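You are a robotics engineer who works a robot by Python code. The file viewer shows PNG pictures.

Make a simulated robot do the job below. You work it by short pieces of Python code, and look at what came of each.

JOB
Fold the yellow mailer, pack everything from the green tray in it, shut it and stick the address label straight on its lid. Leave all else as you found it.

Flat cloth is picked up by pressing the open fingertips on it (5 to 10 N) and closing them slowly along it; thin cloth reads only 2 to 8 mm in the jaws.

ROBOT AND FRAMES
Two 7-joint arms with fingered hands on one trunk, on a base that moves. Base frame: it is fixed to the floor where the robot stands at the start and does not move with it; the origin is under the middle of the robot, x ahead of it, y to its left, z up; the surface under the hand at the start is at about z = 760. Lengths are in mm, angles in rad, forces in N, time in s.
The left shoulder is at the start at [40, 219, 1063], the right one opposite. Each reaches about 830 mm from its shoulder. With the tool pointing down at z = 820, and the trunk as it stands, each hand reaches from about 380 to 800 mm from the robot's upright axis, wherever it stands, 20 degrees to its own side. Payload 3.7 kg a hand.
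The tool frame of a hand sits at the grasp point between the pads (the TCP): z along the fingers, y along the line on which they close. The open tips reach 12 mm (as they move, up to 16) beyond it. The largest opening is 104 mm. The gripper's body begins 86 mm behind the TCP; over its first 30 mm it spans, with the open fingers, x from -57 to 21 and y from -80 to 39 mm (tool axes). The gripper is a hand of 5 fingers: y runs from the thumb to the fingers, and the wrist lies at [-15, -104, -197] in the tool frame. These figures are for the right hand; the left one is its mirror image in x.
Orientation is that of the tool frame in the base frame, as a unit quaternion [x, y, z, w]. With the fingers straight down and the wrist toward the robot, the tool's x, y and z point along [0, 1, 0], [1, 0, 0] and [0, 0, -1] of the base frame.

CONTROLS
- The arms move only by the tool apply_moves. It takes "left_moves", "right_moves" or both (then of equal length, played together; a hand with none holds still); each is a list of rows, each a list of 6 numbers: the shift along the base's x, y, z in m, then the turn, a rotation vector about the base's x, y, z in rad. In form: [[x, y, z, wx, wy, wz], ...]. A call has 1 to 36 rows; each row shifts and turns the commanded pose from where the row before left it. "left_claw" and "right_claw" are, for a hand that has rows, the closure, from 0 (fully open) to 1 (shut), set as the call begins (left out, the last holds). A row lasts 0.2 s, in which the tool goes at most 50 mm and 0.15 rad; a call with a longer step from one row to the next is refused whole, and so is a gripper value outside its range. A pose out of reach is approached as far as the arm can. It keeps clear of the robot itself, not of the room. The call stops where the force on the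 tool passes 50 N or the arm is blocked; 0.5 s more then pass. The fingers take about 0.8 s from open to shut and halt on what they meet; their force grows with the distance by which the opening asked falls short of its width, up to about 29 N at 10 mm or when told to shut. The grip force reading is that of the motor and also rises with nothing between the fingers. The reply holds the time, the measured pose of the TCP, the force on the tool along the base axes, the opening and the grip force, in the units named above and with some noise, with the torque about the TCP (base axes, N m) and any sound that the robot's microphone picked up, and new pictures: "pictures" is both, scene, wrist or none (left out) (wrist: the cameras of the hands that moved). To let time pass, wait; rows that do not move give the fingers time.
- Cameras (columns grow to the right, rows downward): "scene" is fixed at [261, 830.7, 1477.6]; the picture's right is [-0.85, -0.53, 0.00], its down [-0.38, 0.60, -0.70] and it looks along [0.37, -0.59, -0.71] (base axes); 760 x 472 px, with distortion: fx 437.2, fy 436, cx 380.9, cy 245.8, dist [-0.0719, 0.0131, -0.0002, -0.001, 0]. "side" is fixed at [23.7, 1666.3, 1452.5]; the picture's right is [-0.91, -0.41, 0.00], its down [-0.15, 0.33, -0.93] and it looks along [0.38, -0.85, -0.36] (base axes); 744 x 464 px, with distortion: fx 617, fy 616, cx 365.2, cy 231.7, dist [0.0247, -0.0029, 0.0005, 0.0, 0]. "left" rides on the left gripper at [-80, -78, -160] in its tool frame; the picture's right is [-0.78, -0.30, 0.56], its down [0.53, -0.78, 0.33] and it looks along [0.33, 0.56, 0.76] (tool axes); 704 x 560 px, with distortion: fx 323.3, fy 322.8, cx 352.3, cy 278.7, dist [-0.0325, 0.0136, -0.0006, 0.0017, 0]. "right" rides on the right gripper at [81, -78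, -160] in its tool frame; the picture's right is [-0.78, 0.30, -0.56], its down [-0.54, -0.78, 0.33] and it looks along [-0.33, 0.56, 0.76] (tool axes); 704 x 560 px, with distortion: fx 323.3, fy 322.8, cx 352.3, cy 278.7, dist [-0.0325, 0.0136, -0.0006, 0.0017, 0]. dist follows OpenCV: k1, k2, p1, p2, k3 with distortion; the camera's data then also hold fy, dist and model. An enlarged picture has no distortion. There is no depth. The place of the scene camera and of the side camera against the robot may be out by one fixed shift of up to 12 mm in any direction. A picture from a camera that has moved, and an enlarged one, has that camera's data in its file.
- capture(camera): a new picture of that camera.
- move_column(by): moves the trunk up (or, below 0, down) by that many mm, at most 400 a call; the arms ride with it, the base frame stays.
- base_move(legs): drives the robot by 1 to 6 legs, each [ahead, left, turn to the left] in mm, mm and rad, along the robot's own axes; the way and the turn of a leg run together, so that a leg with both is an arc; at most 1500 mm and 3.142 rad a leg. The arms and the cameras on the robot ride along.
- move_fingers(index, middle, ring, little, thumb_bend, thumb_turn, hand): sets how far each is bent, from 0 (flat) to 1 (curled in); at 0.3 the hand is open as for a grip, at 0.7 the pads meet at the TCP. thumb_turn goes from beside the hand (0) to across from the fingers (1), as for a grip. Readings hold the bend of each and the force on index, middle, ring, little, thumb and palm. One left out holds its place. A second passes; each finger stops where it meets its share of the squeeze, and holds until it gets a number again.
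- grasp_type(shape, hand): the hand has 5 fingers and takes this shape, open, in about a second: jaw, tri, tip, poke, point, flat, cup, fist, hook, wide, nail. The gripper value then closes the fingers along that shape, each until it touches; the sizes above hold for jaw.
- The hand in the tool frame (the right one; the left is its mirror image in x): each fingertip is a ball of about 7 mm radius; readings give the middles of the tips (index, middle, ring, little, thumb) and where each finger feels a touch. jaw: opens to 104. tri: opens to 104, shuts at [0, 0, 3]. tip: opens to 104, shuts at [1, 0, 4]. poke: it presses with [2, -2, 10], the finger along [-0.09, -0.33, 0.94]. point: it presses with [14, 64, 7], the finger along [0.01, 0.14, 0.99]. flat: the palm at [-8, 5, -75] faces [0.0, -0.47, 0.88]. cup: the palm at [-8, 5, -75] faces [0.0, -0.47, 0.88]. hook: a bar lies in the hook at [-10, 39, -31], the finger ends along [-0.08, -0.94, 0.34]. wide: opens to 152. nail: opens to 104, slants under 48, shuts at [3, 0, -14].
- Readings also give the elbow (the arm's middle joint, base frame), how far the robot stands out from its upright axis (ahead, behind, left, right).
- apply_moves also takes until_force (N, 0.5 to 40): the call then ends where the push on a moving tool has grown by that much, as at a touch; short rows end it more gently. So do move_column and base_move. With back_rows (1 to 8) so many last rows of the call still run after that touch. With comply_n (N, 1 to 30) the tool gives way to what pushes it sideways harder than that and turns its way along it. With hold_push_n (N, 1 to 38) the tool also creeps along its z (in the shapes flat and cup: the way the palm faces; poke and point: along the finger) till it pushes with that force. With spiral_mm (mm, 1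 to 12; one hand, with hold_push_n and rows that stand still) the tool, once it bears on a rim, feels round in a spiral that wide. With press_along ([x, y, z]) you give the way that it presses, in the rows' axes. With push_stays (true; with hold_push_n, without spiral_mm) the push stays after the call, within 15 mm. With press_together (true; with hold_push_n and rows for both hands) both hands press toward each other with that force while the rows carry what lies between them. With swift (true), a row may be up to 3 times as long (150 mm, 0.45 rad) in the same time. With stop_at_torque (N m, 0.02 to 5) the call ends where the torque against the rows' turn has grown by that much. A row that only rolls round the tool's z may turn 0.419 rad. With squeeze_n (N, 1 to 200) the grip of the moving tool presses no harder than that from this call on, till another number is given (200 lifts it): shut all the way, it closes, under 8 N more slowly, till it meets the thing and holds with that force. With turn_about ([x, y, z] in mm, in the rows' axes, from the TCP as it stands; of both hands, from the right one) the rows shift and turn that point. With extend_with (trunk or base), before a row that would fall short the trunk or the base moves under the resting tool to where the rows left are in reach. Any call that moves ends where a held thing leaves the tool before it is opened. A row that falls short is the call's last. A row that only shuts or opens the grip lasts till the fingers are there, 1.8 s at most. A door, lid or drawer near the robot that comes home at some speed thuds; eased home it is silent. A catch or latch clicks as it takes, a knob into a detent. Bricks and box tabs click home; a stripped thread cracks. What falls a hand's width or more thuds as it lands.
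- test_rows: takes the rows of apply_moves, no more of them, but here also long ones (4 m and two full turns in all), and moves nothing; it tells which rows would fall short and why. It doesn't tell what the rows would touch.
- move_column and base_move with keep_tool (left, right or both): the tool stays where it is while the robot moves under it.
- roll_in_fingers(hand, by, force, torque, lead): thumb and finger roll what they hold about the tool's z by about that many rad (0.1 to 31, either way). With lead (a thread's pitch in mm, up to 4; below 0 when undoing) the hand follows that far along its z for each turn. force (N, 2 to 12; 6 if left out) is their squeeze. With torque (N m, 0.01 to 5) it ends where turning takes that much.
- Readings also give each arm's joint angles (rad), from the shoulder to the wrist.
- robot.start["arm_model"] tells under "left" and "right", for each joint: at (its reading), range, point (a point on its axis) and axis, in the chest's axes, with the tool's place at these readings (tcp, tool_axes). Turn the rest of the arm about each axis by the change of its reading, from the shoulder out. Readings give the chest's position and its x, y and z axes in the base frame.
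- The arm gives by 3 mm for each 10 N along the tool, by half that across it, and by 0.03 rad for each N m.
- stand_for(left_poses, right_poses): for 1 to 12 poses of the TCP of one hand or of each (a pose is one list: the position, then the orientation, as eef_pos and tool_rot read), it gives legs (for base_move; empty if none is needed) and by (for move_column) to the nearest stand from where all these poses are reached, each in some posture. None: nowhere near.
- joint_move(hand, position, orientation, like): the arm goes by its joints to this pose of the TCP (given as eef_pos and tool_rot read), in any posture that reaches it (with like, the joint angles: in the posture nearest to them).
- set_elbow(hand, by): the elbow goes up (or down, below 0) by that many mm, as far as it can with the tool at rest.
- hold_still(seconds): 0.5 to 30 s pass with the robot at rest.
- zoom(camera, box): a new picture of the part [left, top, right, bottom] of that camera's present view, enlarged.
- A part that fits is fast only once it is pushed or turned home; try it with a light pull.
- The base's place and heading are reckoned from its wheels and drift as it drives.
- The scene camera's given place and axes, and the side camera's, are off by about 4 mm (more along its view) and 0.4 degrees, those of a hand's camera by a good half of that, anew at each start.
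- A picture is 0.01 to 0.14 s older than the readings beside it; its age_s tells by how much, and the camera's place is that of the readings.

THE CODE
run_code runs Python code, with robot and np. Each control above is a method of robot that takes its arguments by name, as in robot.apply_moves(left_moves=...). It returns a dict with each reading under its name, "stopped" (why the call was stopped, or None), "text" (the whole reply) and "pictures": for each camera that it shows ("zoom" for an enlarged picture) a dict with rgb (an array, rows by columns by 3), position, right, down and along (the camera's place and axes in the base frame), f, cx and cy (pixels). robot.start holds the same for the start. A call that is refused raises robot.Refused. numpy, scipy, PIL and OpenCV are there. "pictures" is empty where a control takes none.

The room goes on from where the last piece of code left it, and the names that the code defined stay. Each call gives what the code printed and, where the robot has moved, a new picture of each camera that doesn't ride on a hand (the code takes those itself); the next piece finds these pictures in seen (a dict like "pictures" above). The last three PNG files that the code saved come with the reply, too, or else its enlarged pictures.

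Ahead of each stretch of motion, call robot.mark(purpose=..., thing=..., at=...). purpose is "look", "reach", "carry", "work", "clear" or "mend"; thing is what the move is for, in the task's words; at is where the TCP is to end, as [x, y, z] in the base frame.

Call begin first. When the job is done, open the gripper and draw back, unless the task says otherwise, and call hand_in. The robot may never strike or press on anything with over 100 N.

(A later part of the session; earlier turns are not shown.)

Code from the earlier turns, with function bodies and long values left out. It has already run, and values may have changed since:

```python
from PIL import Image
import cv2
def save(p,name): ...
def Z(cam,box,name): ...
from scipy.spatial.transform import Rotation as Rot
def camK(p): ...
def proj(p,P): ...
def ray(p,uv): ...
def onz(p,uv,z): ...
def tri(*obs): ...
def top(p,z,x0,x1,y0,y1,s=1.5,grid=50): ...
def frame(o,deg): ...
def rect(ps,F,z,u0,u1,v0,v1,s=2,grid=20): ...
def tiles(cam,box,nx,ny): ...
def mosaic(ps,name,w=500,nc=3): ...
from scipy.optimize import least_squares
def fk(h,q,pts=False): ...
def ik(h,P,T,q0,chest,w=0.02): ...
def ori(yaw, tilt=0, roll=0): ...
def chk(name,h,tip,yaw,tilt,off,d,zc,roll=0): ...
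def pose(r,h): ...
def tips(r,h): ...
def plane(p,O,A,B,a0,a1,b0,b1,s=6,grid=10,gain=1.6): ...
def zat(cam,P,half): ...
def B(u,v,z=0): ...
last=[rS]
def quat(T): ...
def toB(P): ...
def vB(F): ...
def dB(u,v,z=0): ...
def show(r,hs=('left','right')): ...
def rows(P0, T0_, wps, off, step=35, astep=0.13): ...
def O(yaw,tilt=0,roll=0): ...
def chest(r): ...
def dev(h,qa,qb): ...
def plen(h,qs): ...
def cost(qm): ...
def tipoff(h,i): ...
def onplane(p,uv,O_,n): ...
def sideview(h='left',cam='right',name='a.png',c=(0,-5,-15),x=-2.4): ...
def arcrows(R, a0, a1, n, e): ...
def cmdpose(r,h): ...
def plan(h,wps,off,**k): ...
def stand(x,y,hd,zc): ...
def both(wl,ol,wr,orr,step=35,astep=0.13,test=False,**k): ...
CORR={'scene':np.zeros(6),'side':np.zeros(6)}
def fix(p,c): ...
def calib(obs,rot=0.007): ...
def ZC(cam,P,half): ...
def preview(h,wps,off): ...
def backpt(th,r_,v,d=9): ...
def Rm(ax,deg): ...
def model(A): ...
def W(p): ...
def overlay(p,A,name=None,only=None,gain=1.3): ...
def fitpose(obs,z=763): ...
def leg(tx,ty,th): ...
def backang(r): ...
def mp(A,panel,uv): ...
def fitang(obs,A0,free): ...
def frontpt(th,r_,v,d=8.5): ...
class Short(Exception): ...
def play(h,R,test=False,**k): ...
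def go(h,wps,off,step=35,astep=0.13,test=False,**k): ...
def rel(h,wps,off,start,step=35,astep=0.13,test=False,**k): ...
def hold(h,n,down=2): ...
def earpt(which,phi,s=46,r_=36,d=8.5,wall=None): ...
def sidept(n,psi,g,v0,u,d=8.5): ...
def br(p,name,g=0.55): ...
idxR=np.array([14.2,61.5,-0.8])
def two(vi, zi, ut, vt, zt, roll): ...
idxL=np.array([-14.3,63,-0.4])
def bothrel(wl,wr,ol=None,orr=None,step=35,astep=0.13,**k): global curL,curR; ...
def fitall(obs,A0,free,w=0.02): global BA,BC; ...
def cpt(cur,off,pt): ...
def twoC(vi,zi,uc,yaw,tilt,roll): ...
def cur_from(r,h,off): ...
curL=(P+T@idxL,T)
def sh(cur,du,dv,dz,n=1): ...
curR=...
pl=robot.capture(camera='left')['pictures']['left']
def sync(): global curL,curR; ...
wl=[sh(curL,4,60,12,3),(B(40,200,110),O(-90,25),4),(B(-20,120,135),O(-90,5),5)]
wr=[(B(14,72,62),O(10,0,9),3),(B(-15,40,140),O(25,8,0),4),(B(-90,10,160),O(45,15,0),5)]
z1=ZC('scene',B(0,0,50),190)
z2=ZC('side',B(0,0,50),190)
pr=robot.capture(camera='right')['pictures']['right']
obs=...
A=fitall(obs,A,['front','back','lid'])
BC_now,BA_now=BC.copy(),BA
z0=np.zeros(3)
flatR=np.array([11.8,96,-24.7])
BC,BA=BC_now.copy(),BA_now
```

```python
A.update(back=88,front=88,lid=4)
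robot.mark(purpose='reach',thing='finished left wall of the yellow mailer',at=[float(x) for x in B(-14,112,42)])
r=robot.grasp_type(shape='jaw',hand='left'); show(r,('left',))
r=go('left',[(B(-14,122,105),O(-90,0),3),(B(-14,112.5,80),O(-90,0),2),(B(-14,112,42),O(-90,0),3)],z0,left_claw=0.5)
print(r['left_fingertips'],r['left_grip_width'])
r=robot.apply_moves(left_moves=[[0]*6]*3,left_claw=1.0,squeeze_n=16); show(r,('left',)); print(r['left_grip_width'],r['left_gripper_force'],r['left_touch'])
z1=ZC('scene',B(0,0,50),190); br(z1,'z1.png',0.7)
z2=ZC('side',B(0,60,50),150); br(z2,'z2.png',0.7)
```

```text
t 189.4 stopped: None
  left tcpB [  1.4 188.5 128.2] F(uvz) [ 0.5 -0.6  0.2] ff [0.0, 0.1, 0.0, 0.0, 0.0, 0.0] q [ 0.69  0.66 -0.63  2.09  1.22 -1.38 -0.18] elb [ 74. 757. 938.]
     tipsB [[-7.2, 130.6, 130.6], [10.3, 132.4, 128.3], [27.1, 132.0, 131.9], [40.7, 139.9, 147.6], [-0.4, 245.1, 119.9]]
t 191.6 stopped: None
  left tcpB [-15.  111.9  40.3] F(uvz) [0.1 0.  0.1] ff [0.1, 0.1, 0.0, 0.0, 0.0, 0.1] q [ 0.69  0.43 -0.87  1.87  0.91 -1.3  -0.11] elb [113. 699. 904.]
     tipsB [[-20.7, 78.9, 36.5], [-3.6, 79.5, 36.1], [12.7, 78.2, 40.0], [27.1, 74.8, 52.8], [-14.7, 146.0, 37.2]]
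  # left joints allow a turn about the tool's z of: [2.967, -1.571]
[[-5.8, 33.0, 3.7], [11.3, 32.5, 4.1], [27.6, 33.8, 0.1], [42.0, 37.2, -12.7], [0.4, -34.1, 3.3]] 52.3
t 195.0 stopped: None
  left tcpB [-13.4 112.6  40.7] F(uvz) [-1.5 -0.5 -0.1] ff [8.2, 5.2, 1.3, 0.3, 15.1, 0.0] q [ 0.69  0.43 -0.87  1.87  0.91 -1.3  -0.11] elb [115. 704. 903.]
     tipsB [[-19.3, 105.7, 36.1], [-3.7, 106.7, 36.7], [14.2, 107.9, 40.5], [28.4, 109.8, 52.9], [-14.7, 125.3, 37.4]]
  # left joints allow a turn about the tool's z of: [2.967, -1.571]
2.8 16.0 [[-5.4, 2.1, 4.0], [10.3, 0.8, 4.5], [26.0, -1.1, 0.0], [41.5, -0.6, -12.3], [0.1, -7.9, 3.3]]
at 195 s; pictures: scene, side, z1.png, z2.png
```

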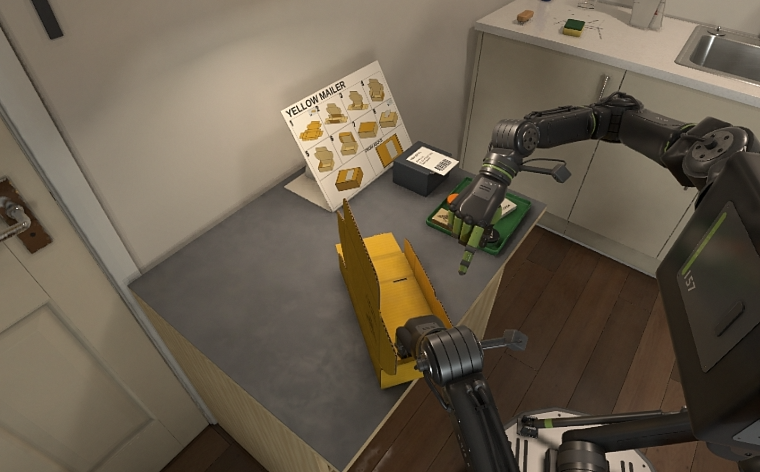

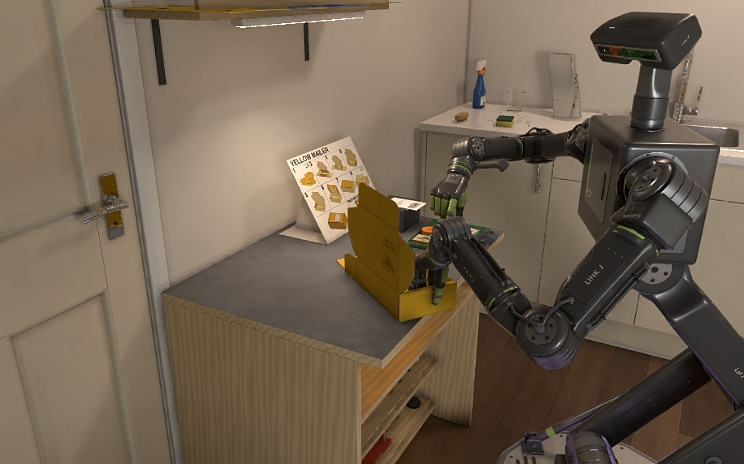

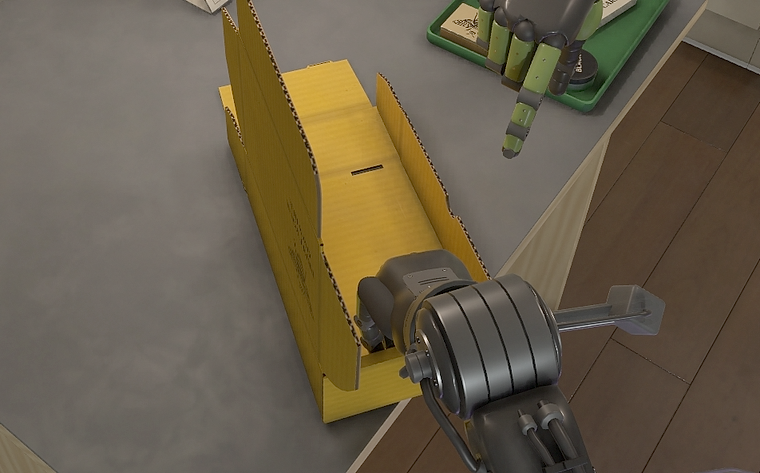

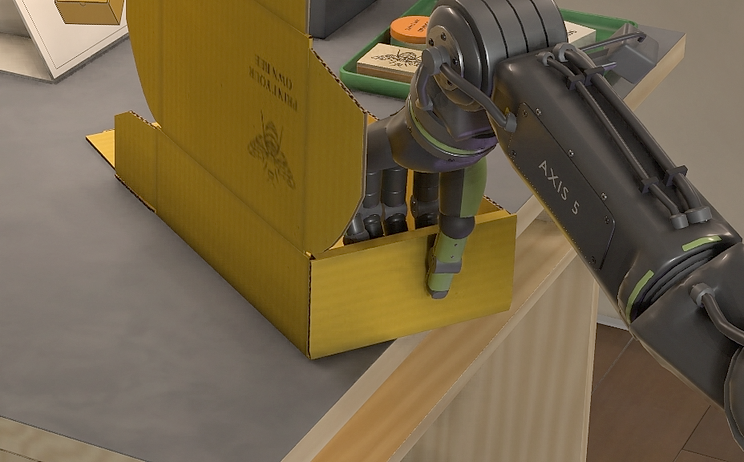

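```python
obs=[(z1,'base',(-38.7,-108),(367,170)),(z1,'base',(75,116),(324,423)),(z1,'inR',(-68,-254),(348,60)),(z1,'inR',(68,-254),(219,88)),(z2,'base',(-75,116),(510,311)),(z2,'base',(75,116),(310,359)),(z2,'outL',(-75,182),(516,214)),(z2,'outL',(75,182),(310,260))]
A=fitall(obs,A,[])
Pg,Tg=pose(last[0],'left'); gB=toB(Pg); gBA=BA; print(gB)
robot.mark(purpose='carry',thing='yellow mailer, turned so that its right flap overhangs the table edge',at=[558,558,801])
r=robot.base_move(legs=[leg(15,510,-20)],keep_tool='left'); show(r); print(r['robot x, y, heading'],r['left_eef_pos'],Pg)
z1=ZC('scene',B(0,0,50),220); br(z1,'z1.png',0.7)
```

```text
BC [495.5 386.6 760. ] BA 50.1 moved uv 12.7 1.4 turn 6.5
{'back': 88, 'lid': 4, 'front': 88, 'efL': 90, 'ebL': 90, 'outL': 90, 'topL': 90, 'inL': 90} res [ 0. -0. -1. -1. -1. -1. -0. -0.  2. -2. -1. -0.  1.  2.  0.  2.]
[-13.44237162 113.35987679  40.7       ]
t 200.7 stopped: None
  left tcpB [ -1.5 120.9  40.1] F(uvz) [ 0.1  0.3 -0.3] ff [7.7, 7.7, 0.8, 0.2, 16.4, 0.0] q [ 0.42  0.54 -0.79  2.26  0.4  -1.52  0.58] elb [290. 811. 875.]
     tipsB [[-7.0, 113.7, 35.4], [7.8, 114.8, 36.4], [24.6, 114.4, 40.3], [40.2, 115.5, 52.1], [0.2, 134.0, 37.0]]
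  right tcpB [-225.5   24.4  143.4] F(uvz) [-0.5 -0.4 -0.5] ff [0.1, 0.0, 0.0, 0.0, 0.0, 0.0] q [ 0.68  1.19 -0.74  2.14  1.71 -0.88 -0.51] elb [ -22.  -10. 1034.]
     tipsB [[-166.4, 36.5, 158.4], [-246.3, 15.0, 197.0], [-251.2, -0.0, 200.9], [-253.5, -12.4, 204.8], [-274.8, 28.9, 128.2]]
[11.1, 515.5, -0.33] [401.9, 463.1, 800.1] [400.  449.1 800.7]
at 201 s; pictures: scene, side, z1.png
```

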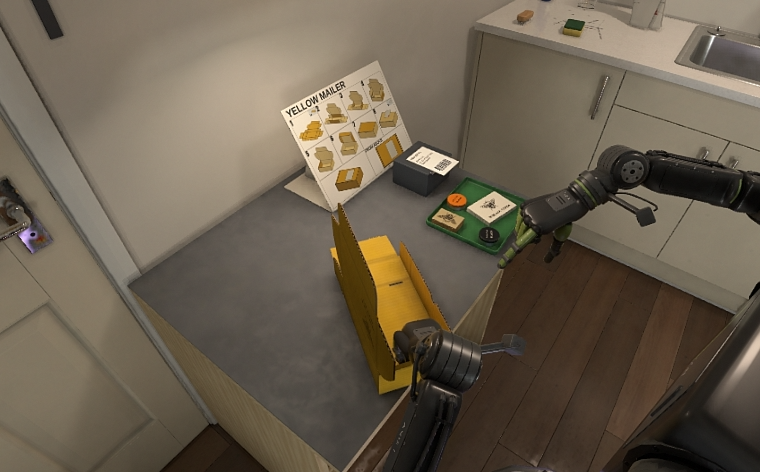

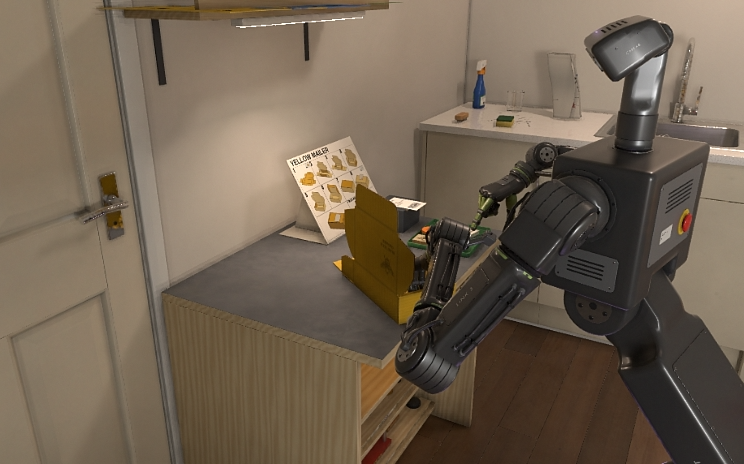

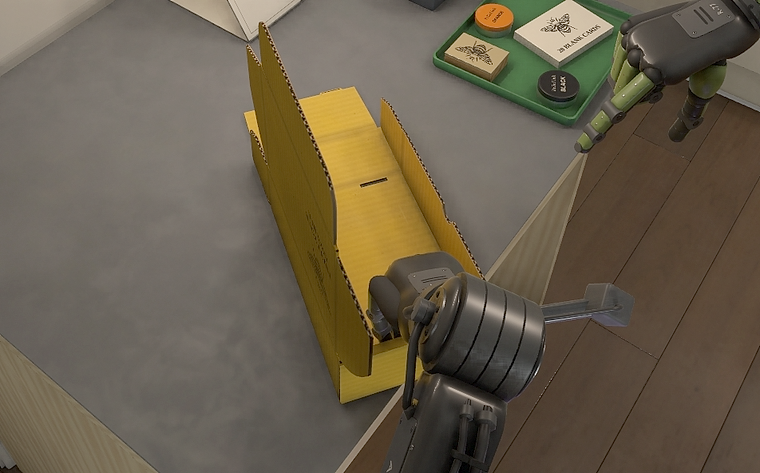

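```python
def Rz(d): return Rot.from_euler('z',d,degrees=True).as_matrix()
def boxgrip(x,y,a,dz=0): return (np.array([x,y,760.+dz])+Rz(a)@gB, Rz(a-gBA)@Tg)
w=[boxgrip(522,440,30,0.5)+(4,),boxgrip(526,455,0,0.5)+(6,),boxgrip(514,455,-30,0)+(6,)]
r=go('left',w,z0); BC=np.array([514,455,760.]); BA=-30.
show(r)
z1=ZC('scene',B(0,-60,30),260); br(z1,'z1.png',0.7)
z2=ZC('side',B(0,-60,30),260); br(z2,'z2.png',0.7)
pr=robot.capture(camera='right')['pictures']['right']; br(pr,'r.png',0.7)
```

```text
t 204.2 stopped: None
  left tcpB [172.   63.9  41.9] F(uvz) [0.  0.  0.7] ff [8.5, 6.4, 0.9, 0.1, 15.7, 0.0] q [ 0.93  0.61 -0.77  1.19  1.59 -1.66 -1.48] elb [389. 796. 976.]
     tipsB [[164.8, 70.5, 38.2], [167.8, 52.2, 38.4], [170.7, 37.0, 41.9], [172.8, 21.8, 54.0], [184.5, 65.5, 39.0]]
  # left joints allow a turn about the tool's z of: [1.745, -2.793]
t 204.2 stopped: None
  left tcpB [-15.  112.   41.9] F(uvz) [0.  0.  0.7] ff [8.5, 6.4, 0.9, 0.1, 15.7, 0.0] q [ 0.93  0.61 -0.77  1.19  1.59 -1.66 -1.48] elb [389. 796. 976.]
     tipsB [[-22.8, 106.1, 38.2], [-4.2, 105.9, 38.4], [11.2, 106.1, 41.9], [26.5, 105.6, 54.0], [-14.4, 124.6, 39.0]]
  right tcpB [ -43.8 -285.3  142.4] F(uvz) [-0.1  0.4 -0.3] ff [0.0, 0.0, 0.0, 0.0, 0.1, 0.0] q [ 0.68  1.2  -0.74  2.14  1.71 -0.88 -0.51] elb [ -22.  -12. 1033.]
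     tipsB [[-45.4, -225.0, 157.4], [-38.0, -307.4, 196.0], [-24.0, -314.8, 199.9], [-12.2, -319.2, 203.7], [-56.7, -333.1, 127.3]]
  # left joints allow a turn about the tool's z of: [1.745, -2.793]
at 204 s; pictures: scene, side, z1.png, z2.png, r.png
```

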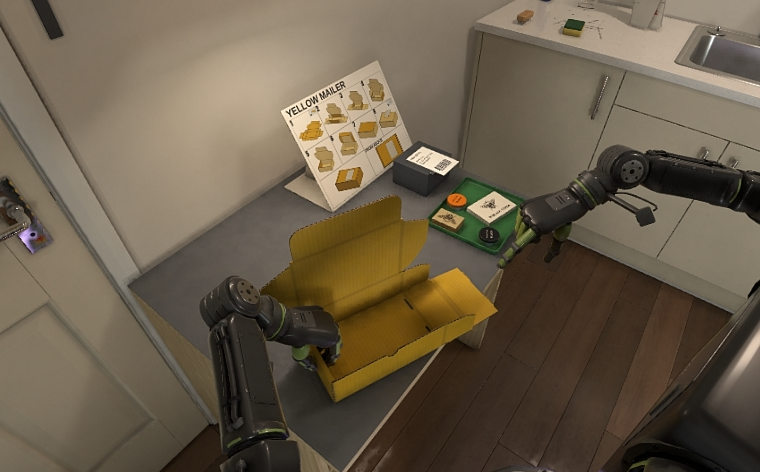

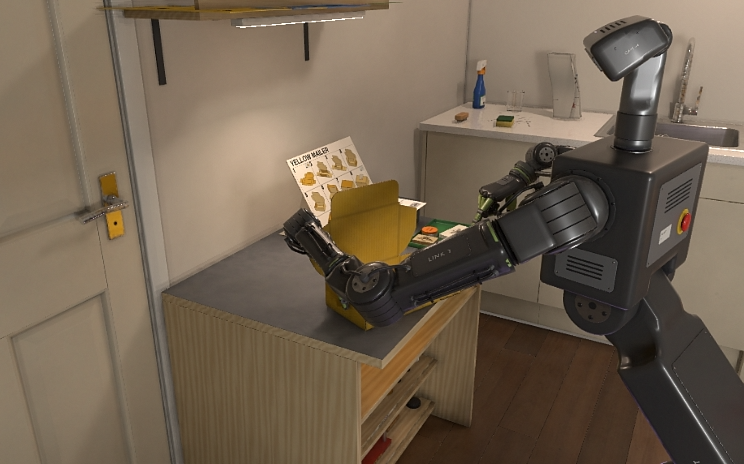

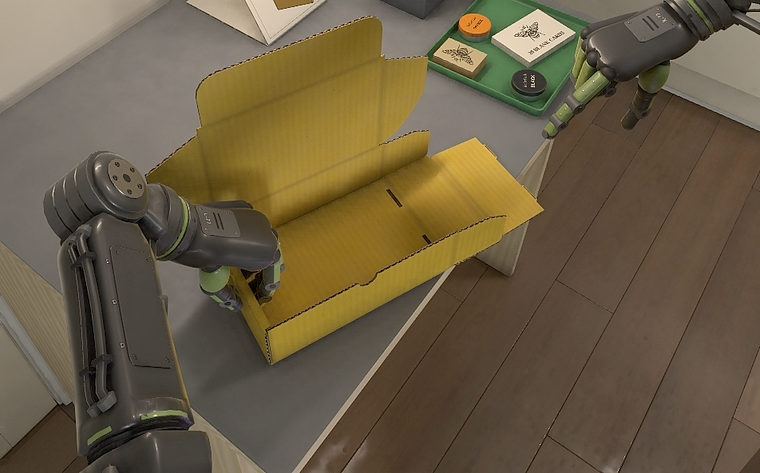

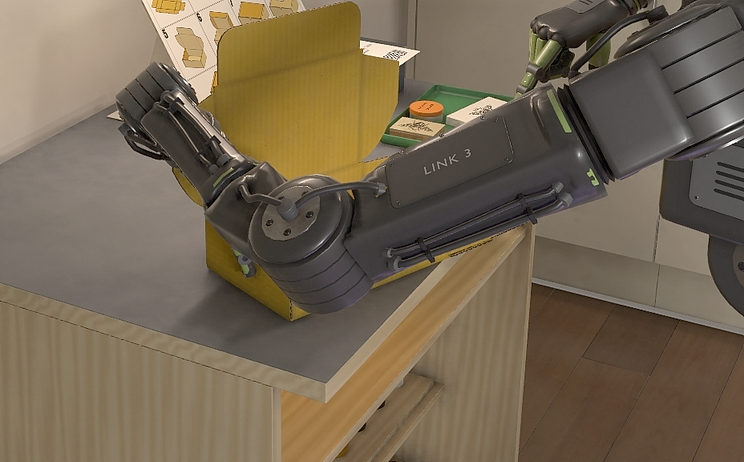

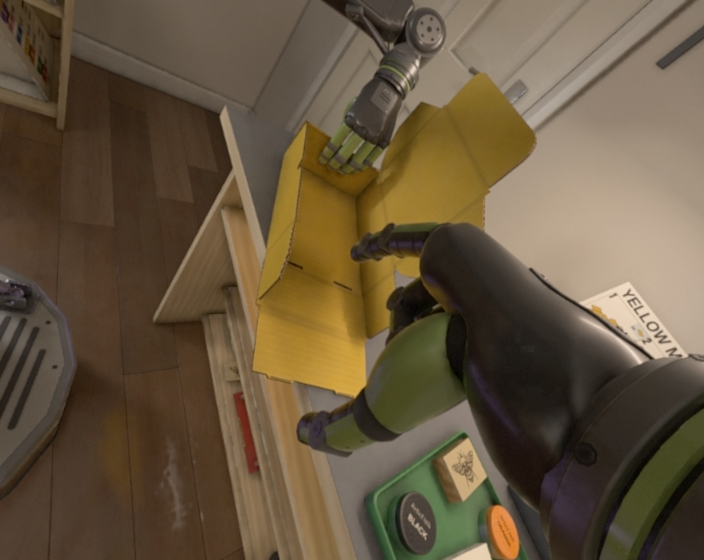

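```python
def dots(p,Ps,name=None,g=0.7):
    im=(255*(np.asarray(p['rgb'])/255.)**g).astype(np.uint8).copy()
    for P in Ps:
        q=proj(p,P); cv2.circle(im,(int(round(q[0]*8)),int(round(q[1]*8))),24,(0,0,255),1,cv2.LINE_AA,3)
    if name: Image.fromarray(im).save(name)
    return im
tr=tips(r,'right'); tl=tips(r,'left')
za=ZC('scene',(tr[0]+tr[4])/2,80); zb=ZC('scene',tl[4],70); zc=ZC('side',tr[0],60)
dots(za,[tr[0],tr[4]],'a.png'); dots(zb,tl,'b.png'); dots(zc,[tr[0]],'c.png')
print(proj(za,tr[0]),proj(za,tr[4]),proj(zb,tl[4]),proj(zc,tr[0]))
```

```text
[261.95051131 257.11485111] [508.95608687 230.04851737] [392.41563132 237.39893727] [393.26797437 227.03484812]
at 204 s; pictures: a.png, b.png, c.png
```

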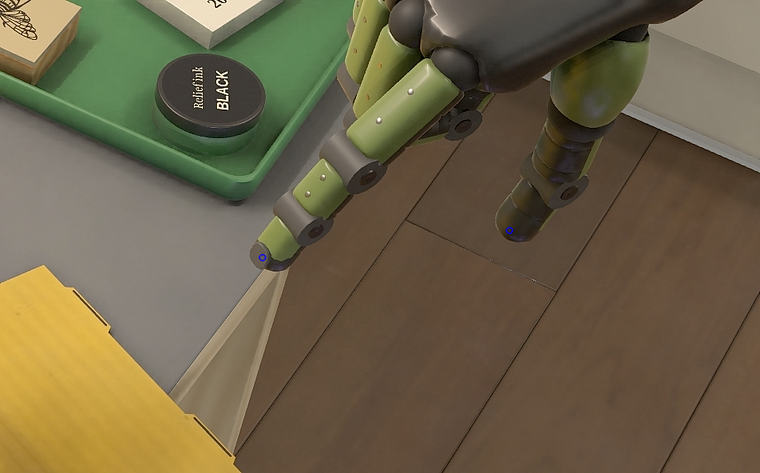

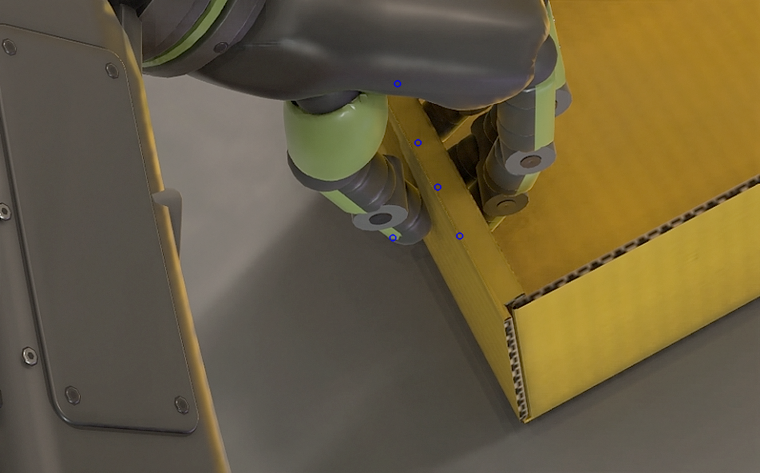

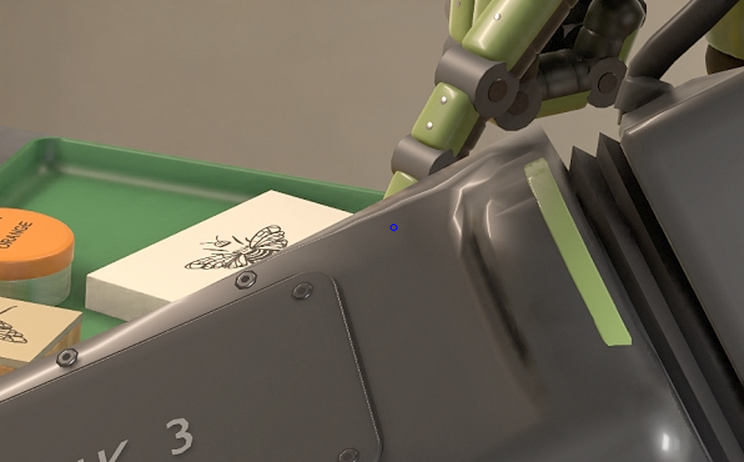

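```python
CAM0={c:np.array(robot.start['pictures'][c]['position']) if c in robot.start['pictures'] else np.array(seen[c]['position']) for c in ('scene','side')}
def drift(obs,piv):
    # planar shift/turn of the fixed cameras about piv; updates CORR
    piv=np.array([piv[0],piv[1],0.])
    def cv(p,x): 
        pos=np.array(p['position']); R=Rz(x[2]); return np.r_[R@(pos-piv)+piv+[x[0],x[1],0]-pos,0,0,np.radians(x[2])]
    def f(x): return np.r_[np.concatenate([(proj(fix(p,cv(p,x)),P)-uv)/ (p['f']/np.linalg.norm(np.array(p['position'])-P)) for p,P,uv in obs]),x[0]/15,x[1]/15,x[2]/0.5]
    s=least_squares(f,np.zeros(3)); print('drift',s.x.round(2),'res mm',f(s.x)[:-3].round(1))
    for c in CORR:
        pos=CAM0[c]+CORR[c][:3]; d=cv({'position':pos},s.x); CORR[c]=np.r_[CORR[c][:3]+d[:3],(Rot.from_rotvec(d[3:])*Rot.from_rotvec(CORR[c][3:])).as_rotvec()]
drift([(za,tr[0],(271,252)),(za,tr[4],(517,223)),(zb,tl[4],(408,224))],(450,400))
z1=ZC('scene',B(0,-70,30),200); br(z1,'z1.png',0.7); overlay(z1,A,'o1.png'); overlay(pr,A,'o2.png')
```

```text
drift [1.25 5.23 0.11] res mm [ 0.3 -0.9  0.3  0.1 -0.7  0.4]
at 204 s; pictures: z1.png, o1.png, o2.png
```

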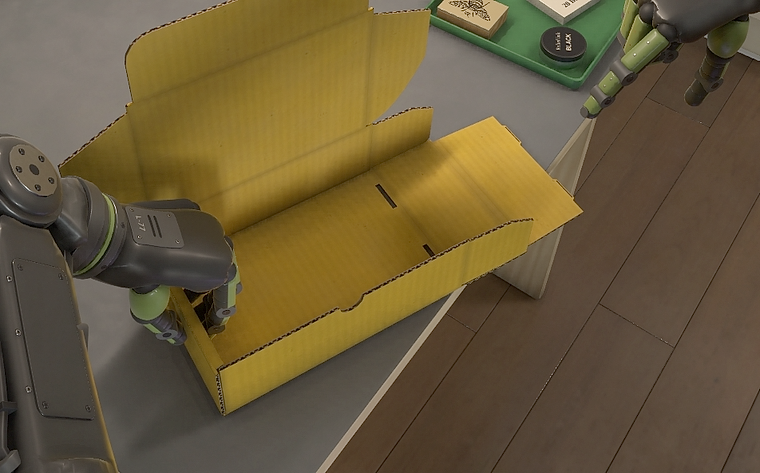

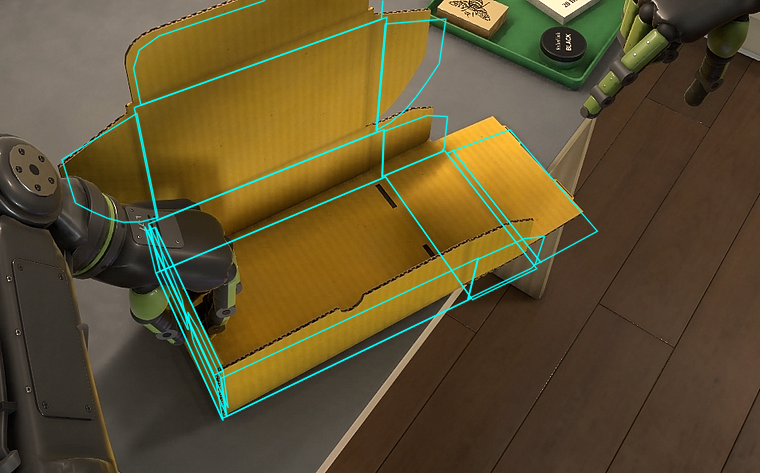

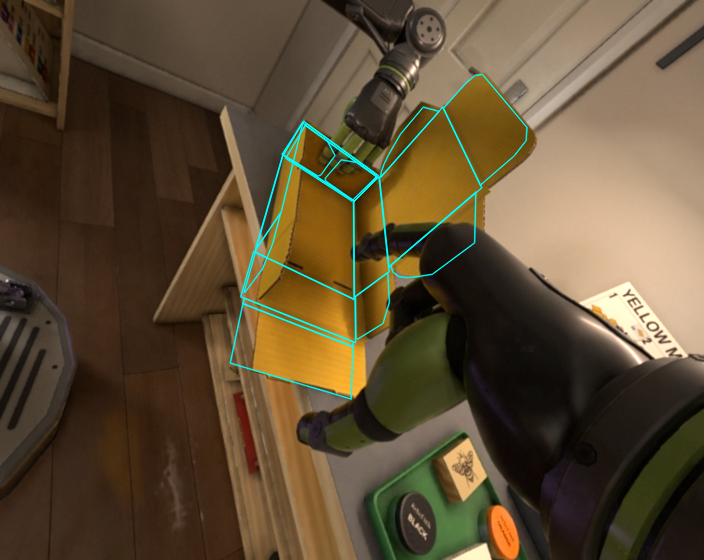

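```python
obs=[(z1,'base',(38.7,-108),(386,195)),(z1,'base',(-75,116),(223,415)),(z1,'inR',(-68,-254),(582,212)),(z1,'inR',(68,-254),(493,117)),(z1,'outL',(-75,182),(217,371)),(z1,'efR',(-124,-180),(533,220),0.5),(z1,'ebR',(124,-180),(431,107),0.5),
     (pr,'inR',(-68,-254),(253,370),0.7),(pr,'base',(-38.7,-108),(295,265),0.7),(pr,'base',(38.7,-108),(343,286),0.7)]
A=fitall(obs,A,['front','back'])
overlay(z1,A,'o1.png')
e1=onz(z1,(462,287),760); e2=onz(z1,(318,470),760); e3=onz(z1,(587,120),760); print(e1,e2,e3); print(toB(e1),toB(e3))
print('tray corner',onz(z1,(575,86),780),onz(z1,(425,18),780))
for q in [(-68,-254),(0,-254),(-75,-182),(-73,-115)]: print(q,B(*q).round(0))
```

```text
BC [523.2 451.2 760. ] BA -27.1 moved uv 9.9 1.3 turn 2.9
{'back': 89.6, 'lid': 4, 'front': 86.6, 'efL': 90, 'ebL': 90, 'outL': 90, 'topL': 90, 'inL': 90} res [-0.  0. -1. -1.  1. -0. -0. -1. -1.  2.  0. -0.  1. -1. -0.  1. -2.  0.
 -0.  1.]
[404.33089971 385.81713997 760.        ] [423.56241889 583.94199553 760.        ] [386.18900931 146.69672675 760.        ]
[ -75.99613827 -112.39647988    0.        ] [ 1.69510406e+01 -3.33458738e+02  1.13686838e-13]
tray corner [410.23759626 128.88934886 780.        ] [585.94274727 121.26382024 780.        ]
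(-68, -254) [347. 256. 760.]
(0, -254) [407. 225. 760.]
(-75, -182) [373. 323. 760.]
(-73, -115) [406. 382. 760.]
at 204 s; pictures: o1.png
```

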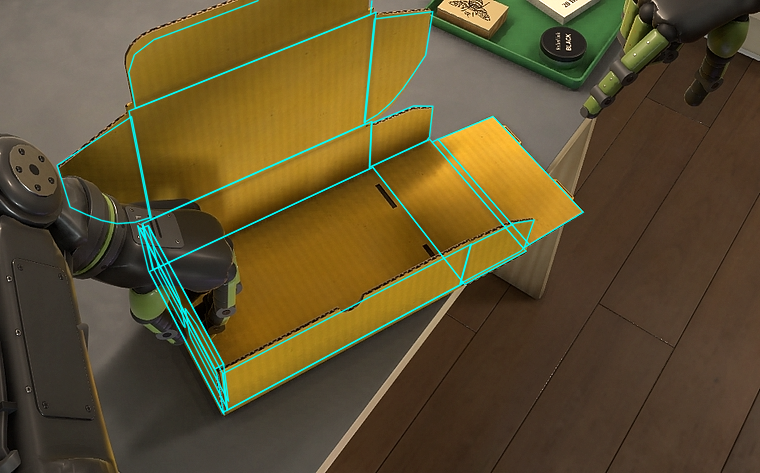

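```python
robot.mark(purpose='work',thing='right ears of the yellow mailer',at=[float(x) for x in B(-30,-150,5)])
r=robot.apply_moves(left_moves=[[0,0,-0.002,0,0,0]]+[[0]*6]*3,hold_push_n=8,press_along=[0,0,-1],push_stays=True); show(r,('left',))
r=robot.grasp_type(shape='point',hand='right'); show(r,('right',))
idxR=np.array([14.2,62,-0.8])
ep=lambda w,ph,s=46,r_=40,d=8.5: earpt(w,ph,s=s,r_=r_,d=d,wall=A['front' if w[1]=='f' else 'back'])
wF=[(B(-95,-185,95),O(90,28),4),(B(-97,-160,43),O(90,35),3)]+[(ep('efR',ph),O(90,35),n) for ph,n in ((5,1),(30,2),(55,2),(80,2),(105,2),(120,1),(131,2))]
print([toB(w[0]).round(0).tolist() for w in wF])
r=go('right',wF,idxR); curR=wF[-1][:2]; print(r['right_touch'],r['right_fingertips'])
z1=ZC('scene',B(0,-110,30),130); br(z1,'z1.png',0.7)
pr=robot.capture(camera='right')['pictures']['right']; br(pr,'r.png',0.7)
```

```text
t 205.1 stopped: None
  left tcpB [-19.1 113.   40.1] F(uvz) [-1.2  0.4  8.2] ff [9.3, 7.2, 0.8, 0.0, 17.4, 0.1] q [ 0.92  0.61 -0.77  1.19  1.58 -1.66 -1.49] elb [388. 799. 972.]
     tipsB [[-26.5, 107.2, 36.6], [-10.0, 107.2, 37.1], [6.8, 105.7, 40.2], [22.0, 104.5, 52.4], [-17.8, 125.6, 37.2]]
  # left joints allow a turn about the tool's z of: [1.745, -2.793]
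t 206.0 stopped: None
  right tcpB [ -68.1 -284.7  143.3] F(uvz) [-0.9  0.1  0.3] ff [0.0, 0.1, 0.1, 0.0, 0.0, 0.0] q [ 0.68  1.19 -0.74  2.14  1.71 -0.88 -0.51] elb [ -24.  -12. 1034.]
     tipsB [[-67.6, -222.1, 160.0], [-63.6, -307.2, 196.8], [-50.0, -315.2, 200.7], [-38.4, -320.2, 204.6], [-79.7, -259.9, 176.2]]
[[-95.0, -185.0, 95.0], [-97.0, -160.0, 43.0], [-80.0, -158.0, 41.0], [-60.0, -155.0, 42.0], [-43.0, -144.0, 43.0], [-32.0, -127.0, 44.0], [-29.0, -107.0, 44.0], [-32.0, -95.0, 44.0], [-36.0, -87.0, 44.0]]
t 211.0 stopped: None
  right tcpB [ -21.7 -136.9    7.9] F(uvz) [ 1.5  0.1 -0.4] ff [0.7, 0.1, 0.0, 0.0, 0.0, 0.0] q [ 0.56  0.58 -0.83  1.47  1.97 -0.85 -1.35] elb [ 76.  91. 900.]
     tipsB [[-35.3, -86.4, 43.4], [-11.8, -174.4, 51.3], [3.3, -180.1, 53.4], [15.7, -183.5, 56.3], [-39.0, -127.5, 47.7]]
  # right joints allow a turn about the tool's z of: [0.524, -2.269]
[[17.4, 68.0, 5.6], None, None, None, None] [[13.7, 61.7, -0.3], [-9.7, -6.0, -57.1], [-24.8, -9.5, -62.1], [-37.2, -10.6, -66.4], [17.4, 30.4, -27.3]]
at 211 s; pictures: scene, side, z1.png, r.png
```

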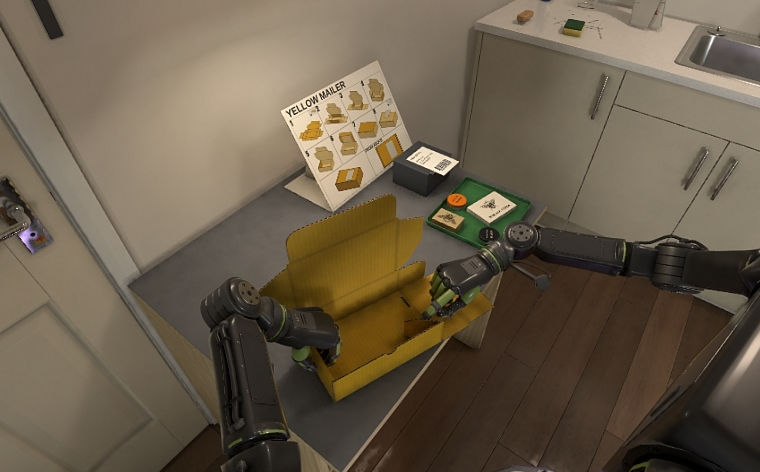

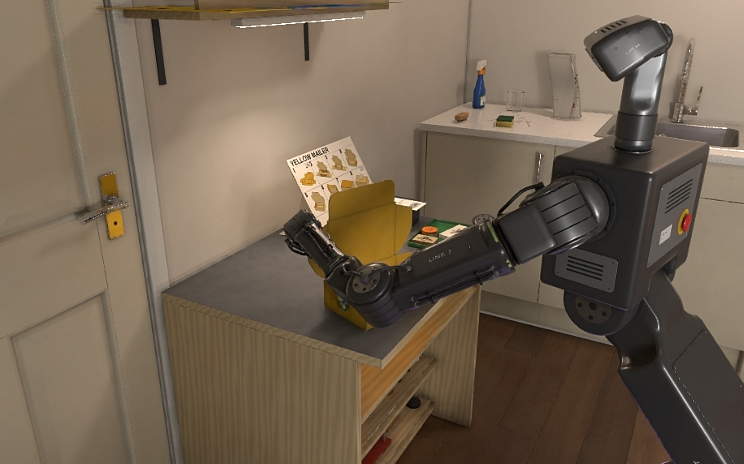

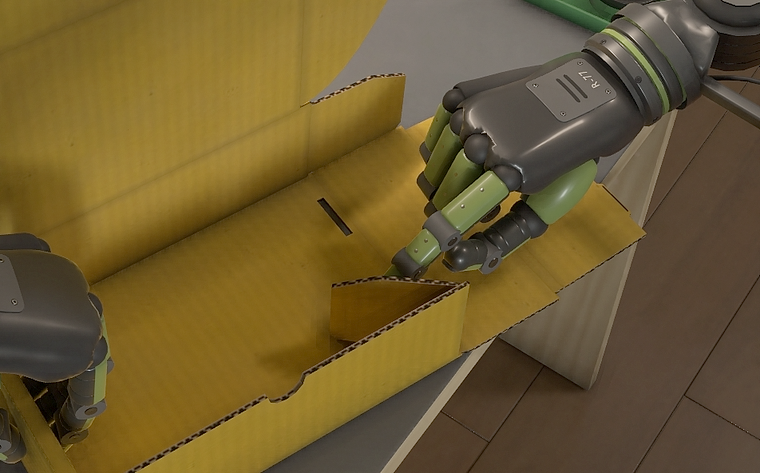

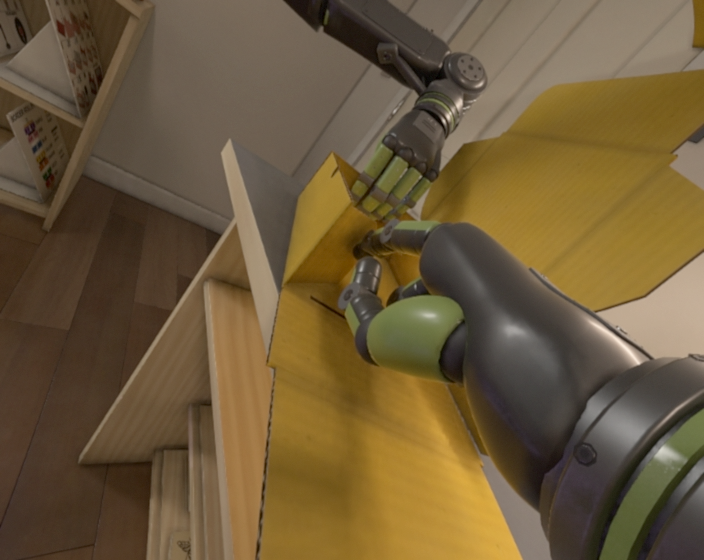

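```python
obs=[(z1,'base',(38.7,-108),(335,216)),(z1,'inR',(-68,-254),(645,236)),(z1,'base',(-75,-115),(463,352)),(z1,'ebR',(124,-180),(404,74),0.5),(z1,'efR',(-124,-180),(331,285),0.5),(z1,'front',(-140.5,-111.5),(468,283),0.5),(pr,'base',(-75,-115),(281,289),0.5)]
A['efR']=130; A=fitall(obs,A,['efR','front'])
ob=O(66,35)
wB=[(ep('efR',100,d=11),O(90,35),2),(B(-24,-165,45),O(85,35),2),(B(20,-198,48),O(76,35),2),(B(70,-200,46),ob,2),(B(95,-192,44),ob,1),(B(95,-160,43),ob,2)]+[(ep('ebR',ph),ob,n) for ph,n in ((5,1),(30,2),(55,2),(80,2),(105,2),(120,1),(131,2))]
print([toB(w[0]).round(0).tolist() for w in wB])
r=rel('right',wB,idxR,curR); curR=wB[-1][:2]; print(r['right_touch'])
z1=ZC('scene',B(0,-110,30),130); br(z1,'z1.png',0.7)
pr=robot.capture(camera='right')['pictures']['right']; br(pr,'r.png',0.7)
```

```text
BC [528.  450.3 760. ] BA -25.5 moved uv 4.6 1.4 turn 1.6
{'back': 89.6, 'lid': 4, 'front': 90.1, 'efL': 90, 'ebL': 90, 'outL': 90, 'topL': 90, 'inL': 90, 'efR': 139.7} res [-0. -0.  1. -1. -1.  1.  1. -1.  0.  0. -0. -0.  0. -2.]
[[-26.0, -114.0, 41.0], [-24.0, -165.0, 45.0], [20.0, -198.0, 48.0], [70.0, -200.0, 46.0], [95.0, -192.0, 44.0], [95.0, -160.0, 43.0], [78.0, -158.0, 41.0], [58.0, -155.0, 42.0], [41.0, -144.0, 42.0], [30.0, -127.0, 42.0], [27.0, -107.0, 42.0], [30.0, -95.0, 42.0], [33.0, -87.0, 42.0]]
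t 216.1 stopped: None
  right tcpB [  27.7 -139.     5.5] F(uvz) [-1.2 -0.6 -0.2] ff [0.9, 0.0, 0.0, 0.0, 0.0, 0.0] q [ 0.57  0.62 -0.92  1.55  1.74 -0.41 -0.99] elb [ 73.  83. 902.]
     tipsB [[35.2, -86.4, 41.6], [21.4, -177.3, 48.9], [32.9, -188.7, 50.9], [42.9, -196.8, 53.8], [15.6, -123.5, 45.3]]
  # right joints allow a turn about the tool's z of: [0.0, -2.793]
[[11.7, 69.4, 4.3], None, None, None, None]
at 216 s; pictures: scene, side, z1.png, r.png
```

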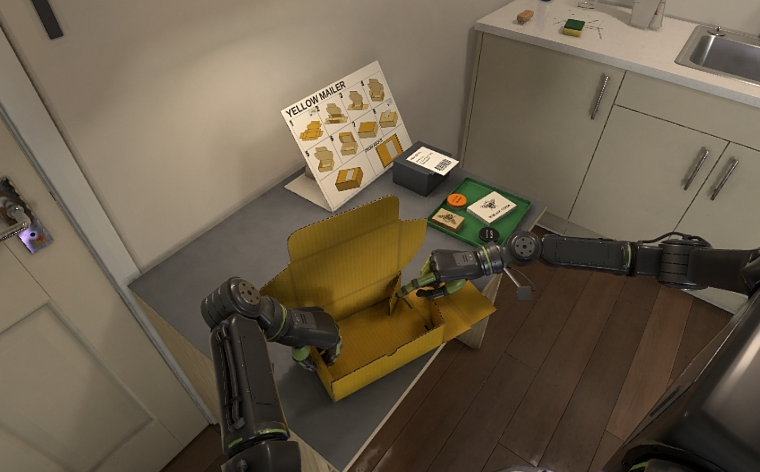

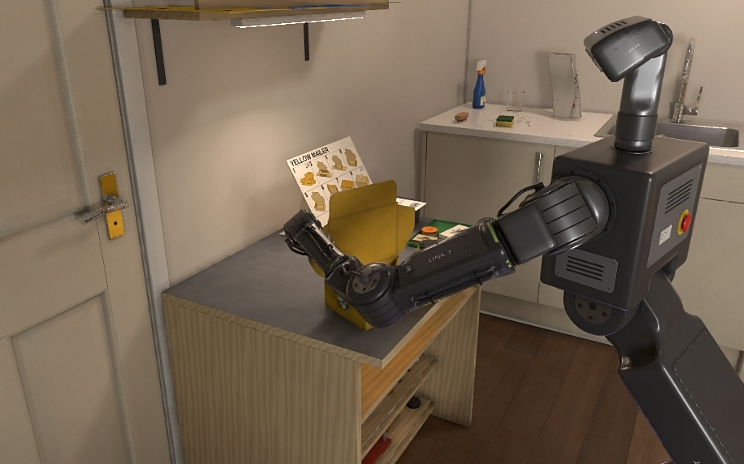

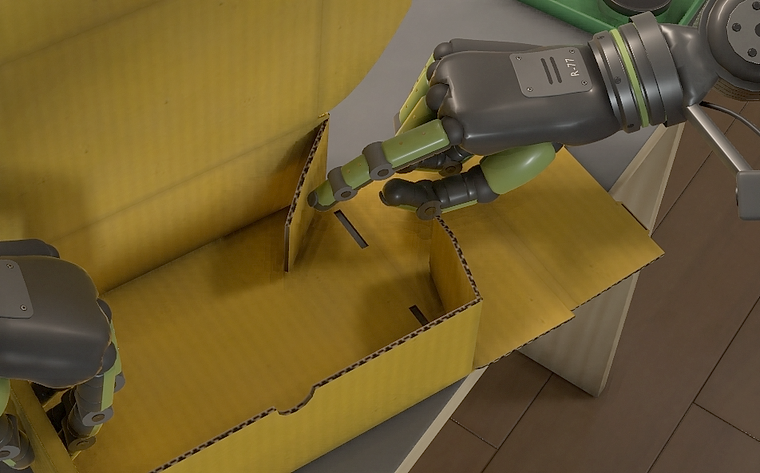

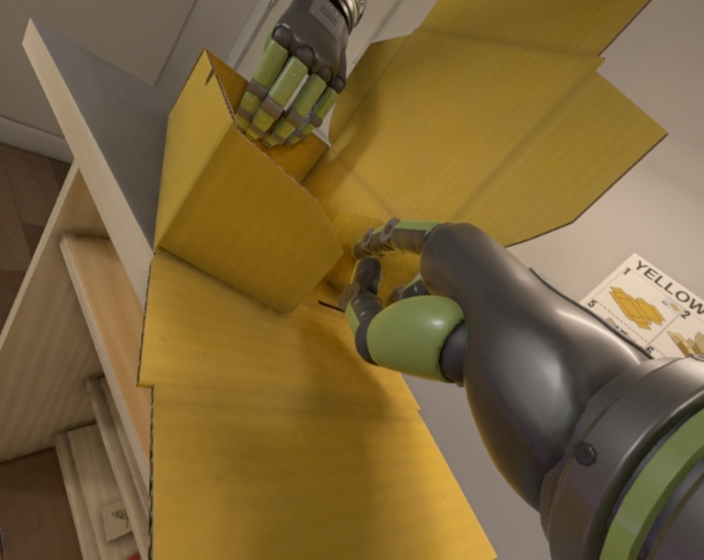

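```python
robot.mark(purpose='work',thing='right flap of the yellow mailer, held down',at=[float(x) for x in B(5,-285,0)])
w=[(B(32,-120,43),ob,2),(B(34,-170,44),O(66,30),2),(B(25,-226,32),O(66,14),3),(B(25,-228,14),O(66,12),2)]
r=rel('right',w,idxR,curR); r=hold('right',10)
z1=ZC('scene',B(0,-110,30),130); br(z1,'z1.png',0.7)
pr=robot.capture(camera='right')['pictures']['right']; br(pr,'r.png',0.7)
```

```text
t 218.4 stopped: None
  right tcpB [  13.5 -290.8   -1. ] F(uvz) [-0.2  0.4  0.2] ff [0.0, 0.1, 0.1, 0.1, 0.1, 0.0] q [ 0.7   0.95 -1.    1.66  1.6  -0.69 -0.69] elb [ 34.  14. 979.]
     tipsB [[25.4, -229.1, 12.4], [15.3, -311.1, 53.6], [27.3, -321.4, 57.6], [37.8, -328.3, 61.6], [7.6, -261.8, 32.1]]
  # right joints allow a turn about the tool's z of: [2.269, -2.618]
t 220.3 stopped: None
  right tcpB [  15.2 -290.    -9. ] F(uvz) [-2.  -4.5 11.2] ff [11.3, 0.1, 0.0, 0.0, 0.0, 0.0] q [ 0.67  0.93 -0.99  1.64  1.64 -0.66 -0.75] elb [ 31.  19. 972.]
     tipsB [[28.4, -227.2, 6.9], [16.4, -311.7, 45.0], [28.4, -322.0, 49.0], [38.9, -329.0, 52.9], [8.8, -261.9, 24.8]]
  # right joints allow a turn about the tool's z of: [0.175, -2.618]
at 220 s; pictures: scene, side, z1.png, r.png
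```

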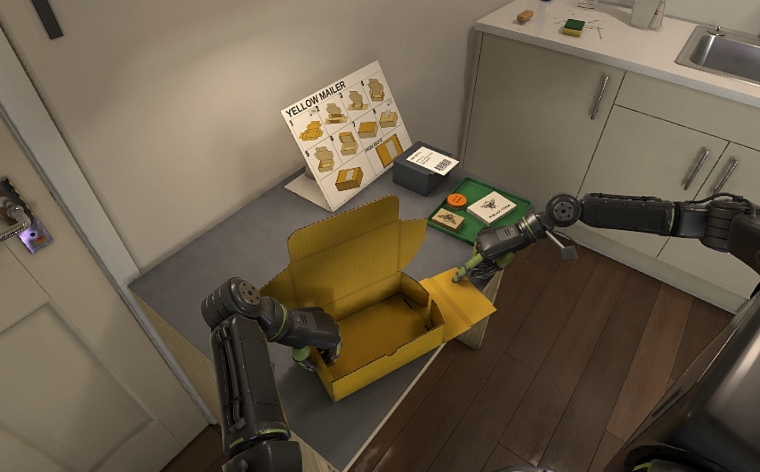

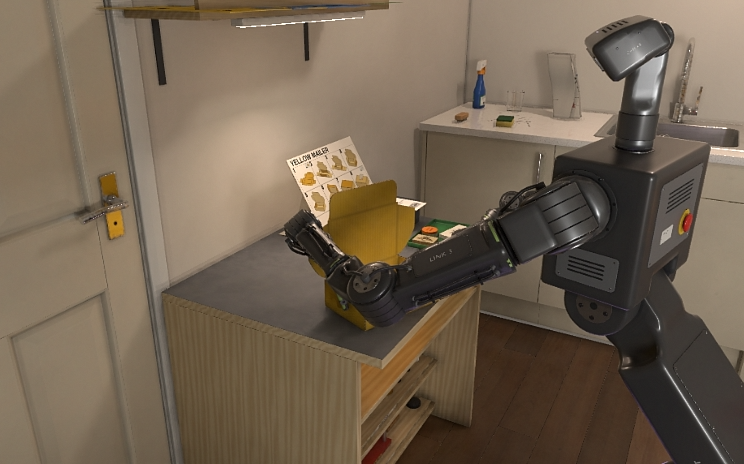

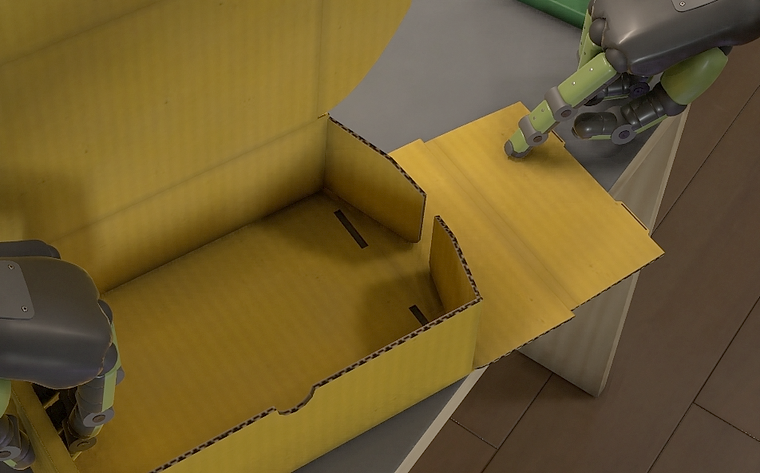

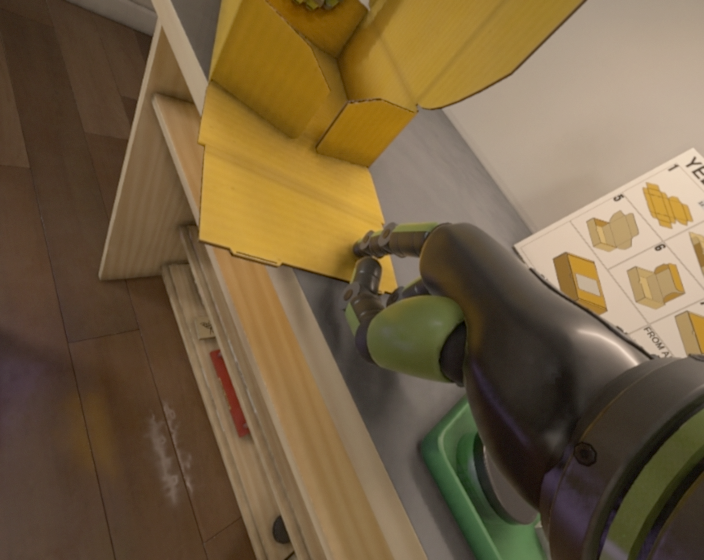

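```python
obs=[(z1,'base',(38.7,-108),(351,228)),(z1,'inR',(-68,-254),(664,254)),(z1,'inR',(68,-254),(520,102)),(z1,'base',(-75,-115),(476,368)),(z1,'ebR',(124,-180),(426,194),0.5),(z1,'efR',(-124,-180),(437,215),0.5),(z1,'front',(-140.5,-111.5),(481,298),0.5),(pr,'inR',(-68,-254),(199,240),0.5)]
A.update(efR=66,ebR=66); A=fitall(obs,A,['efR','ebR','front'])
print(toB(mp(A,'efR',(-124,-180))).round(0),toB(mp(A,'ebR',(124,-180))).round(0))
robot.mark(purpose='work',thing='right ears of the yellow mailer, held in',at=[float(x) for x in B(-12,-45,12)])
r=robot.apply_moves(left_moves=[[0,0,0.002,0,0,0],[0]*6],left_claw=0.2,squeeze_n=200); show(r,('left',)); print(r['left_fingertips'])
midL=np.array([11.3,50,4.])
oL=O(-90,3)
w=[(B(-2,62,98),O(-90,0),3),(B(0,-60,108),oL,4),(B(0,-156,85),oL,4),(B(0,-159,36),oL,3)]
r=go('left',w,midL); curL=w[-1][:2]; print(r['left_fingertips'])
z1=ZC('scene',B(0,-110,30),130); br(z1,'z1.png',0.7)
pr=robot.capture(camera='right')['pictures']['right']; br(pr,'r.png',0.7)
```

```text
BC [524.6 451.1 760. ] BA -26.7 moved uv -3.4 -0.7 turn -1.2
{'back': 89.6, 'lid': 4, 'front': 90.5, 'efL': 90, 'ebL': 90, 'outL': 90, 'topL': 90, 'inL': 90, 'efR': 72.5, 'ebR': 70.8} res [-0.  0.  0. -1. -0. -1.  0.  1. -1. -1. -0. -1.  0. -0. -3. -1.]
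[  -7. -132.   51.] [   9. -134.   52.]
t 222.0 stopped: None
  left tcpB [-19.4 112.9  35.4] F(uvz) [0.9 0.4 1. ] ff [0.1, 0.0, 0.0, 0.1, 0.0, 0.0] q [ 0.92  0.61 -0.77  1.18  1.58 -1.65 -1.49] elb [387. 801. 973.]
     tipsB [[-33.7, 65.9, 31.2], [-16.8, 62.4, 31.4], [-1.7, 59.9, 34.8], [14.0, 59.9, 48.9], [-10.9, 162.3, 33.0]]
  # left joints allow a turn about the tool's z of: [1.745, -2.793]
[[-6.3, 48.7, 3.7], [11.0, 49.3, 3.6], [26.3, 49.2, 0.2], [41.8, 46.5, -13.8], [0.0, -50.1, 2.9]]
t 225.3 stopped: None
  left tcpB [ -11.4 -109.8   36.9] F(uvz) [ 0.6  0.2 -0.2] ff [0.1, 0.0, 0.1, 0.1, 0.1, 0.0] q [ 0.88  0.3  -0.88  1.37  1.4  -1.38 -0.95] elb [379. 702. 938.]
     tipsB [[-17.6, -158.6, 36.2], [-0.3, -159.2, 36.2], [15.0, -158.9, 39.6], [30.5, -155.3, 53.3], [-11.5, -60.0, 31.0]]
  # left joints allow a turn about the tool's z of: [2.094, -2.443]
[[-6.3, 48.7, 3.7], [11.0, 49.3, 3.6], [26.3, 49.2, 0.2], [41.8, 46.5, -13.8], [0.0, -50.1, 2.9]]
at 225 s; pictures: scene, side, z1.png, r.png
```

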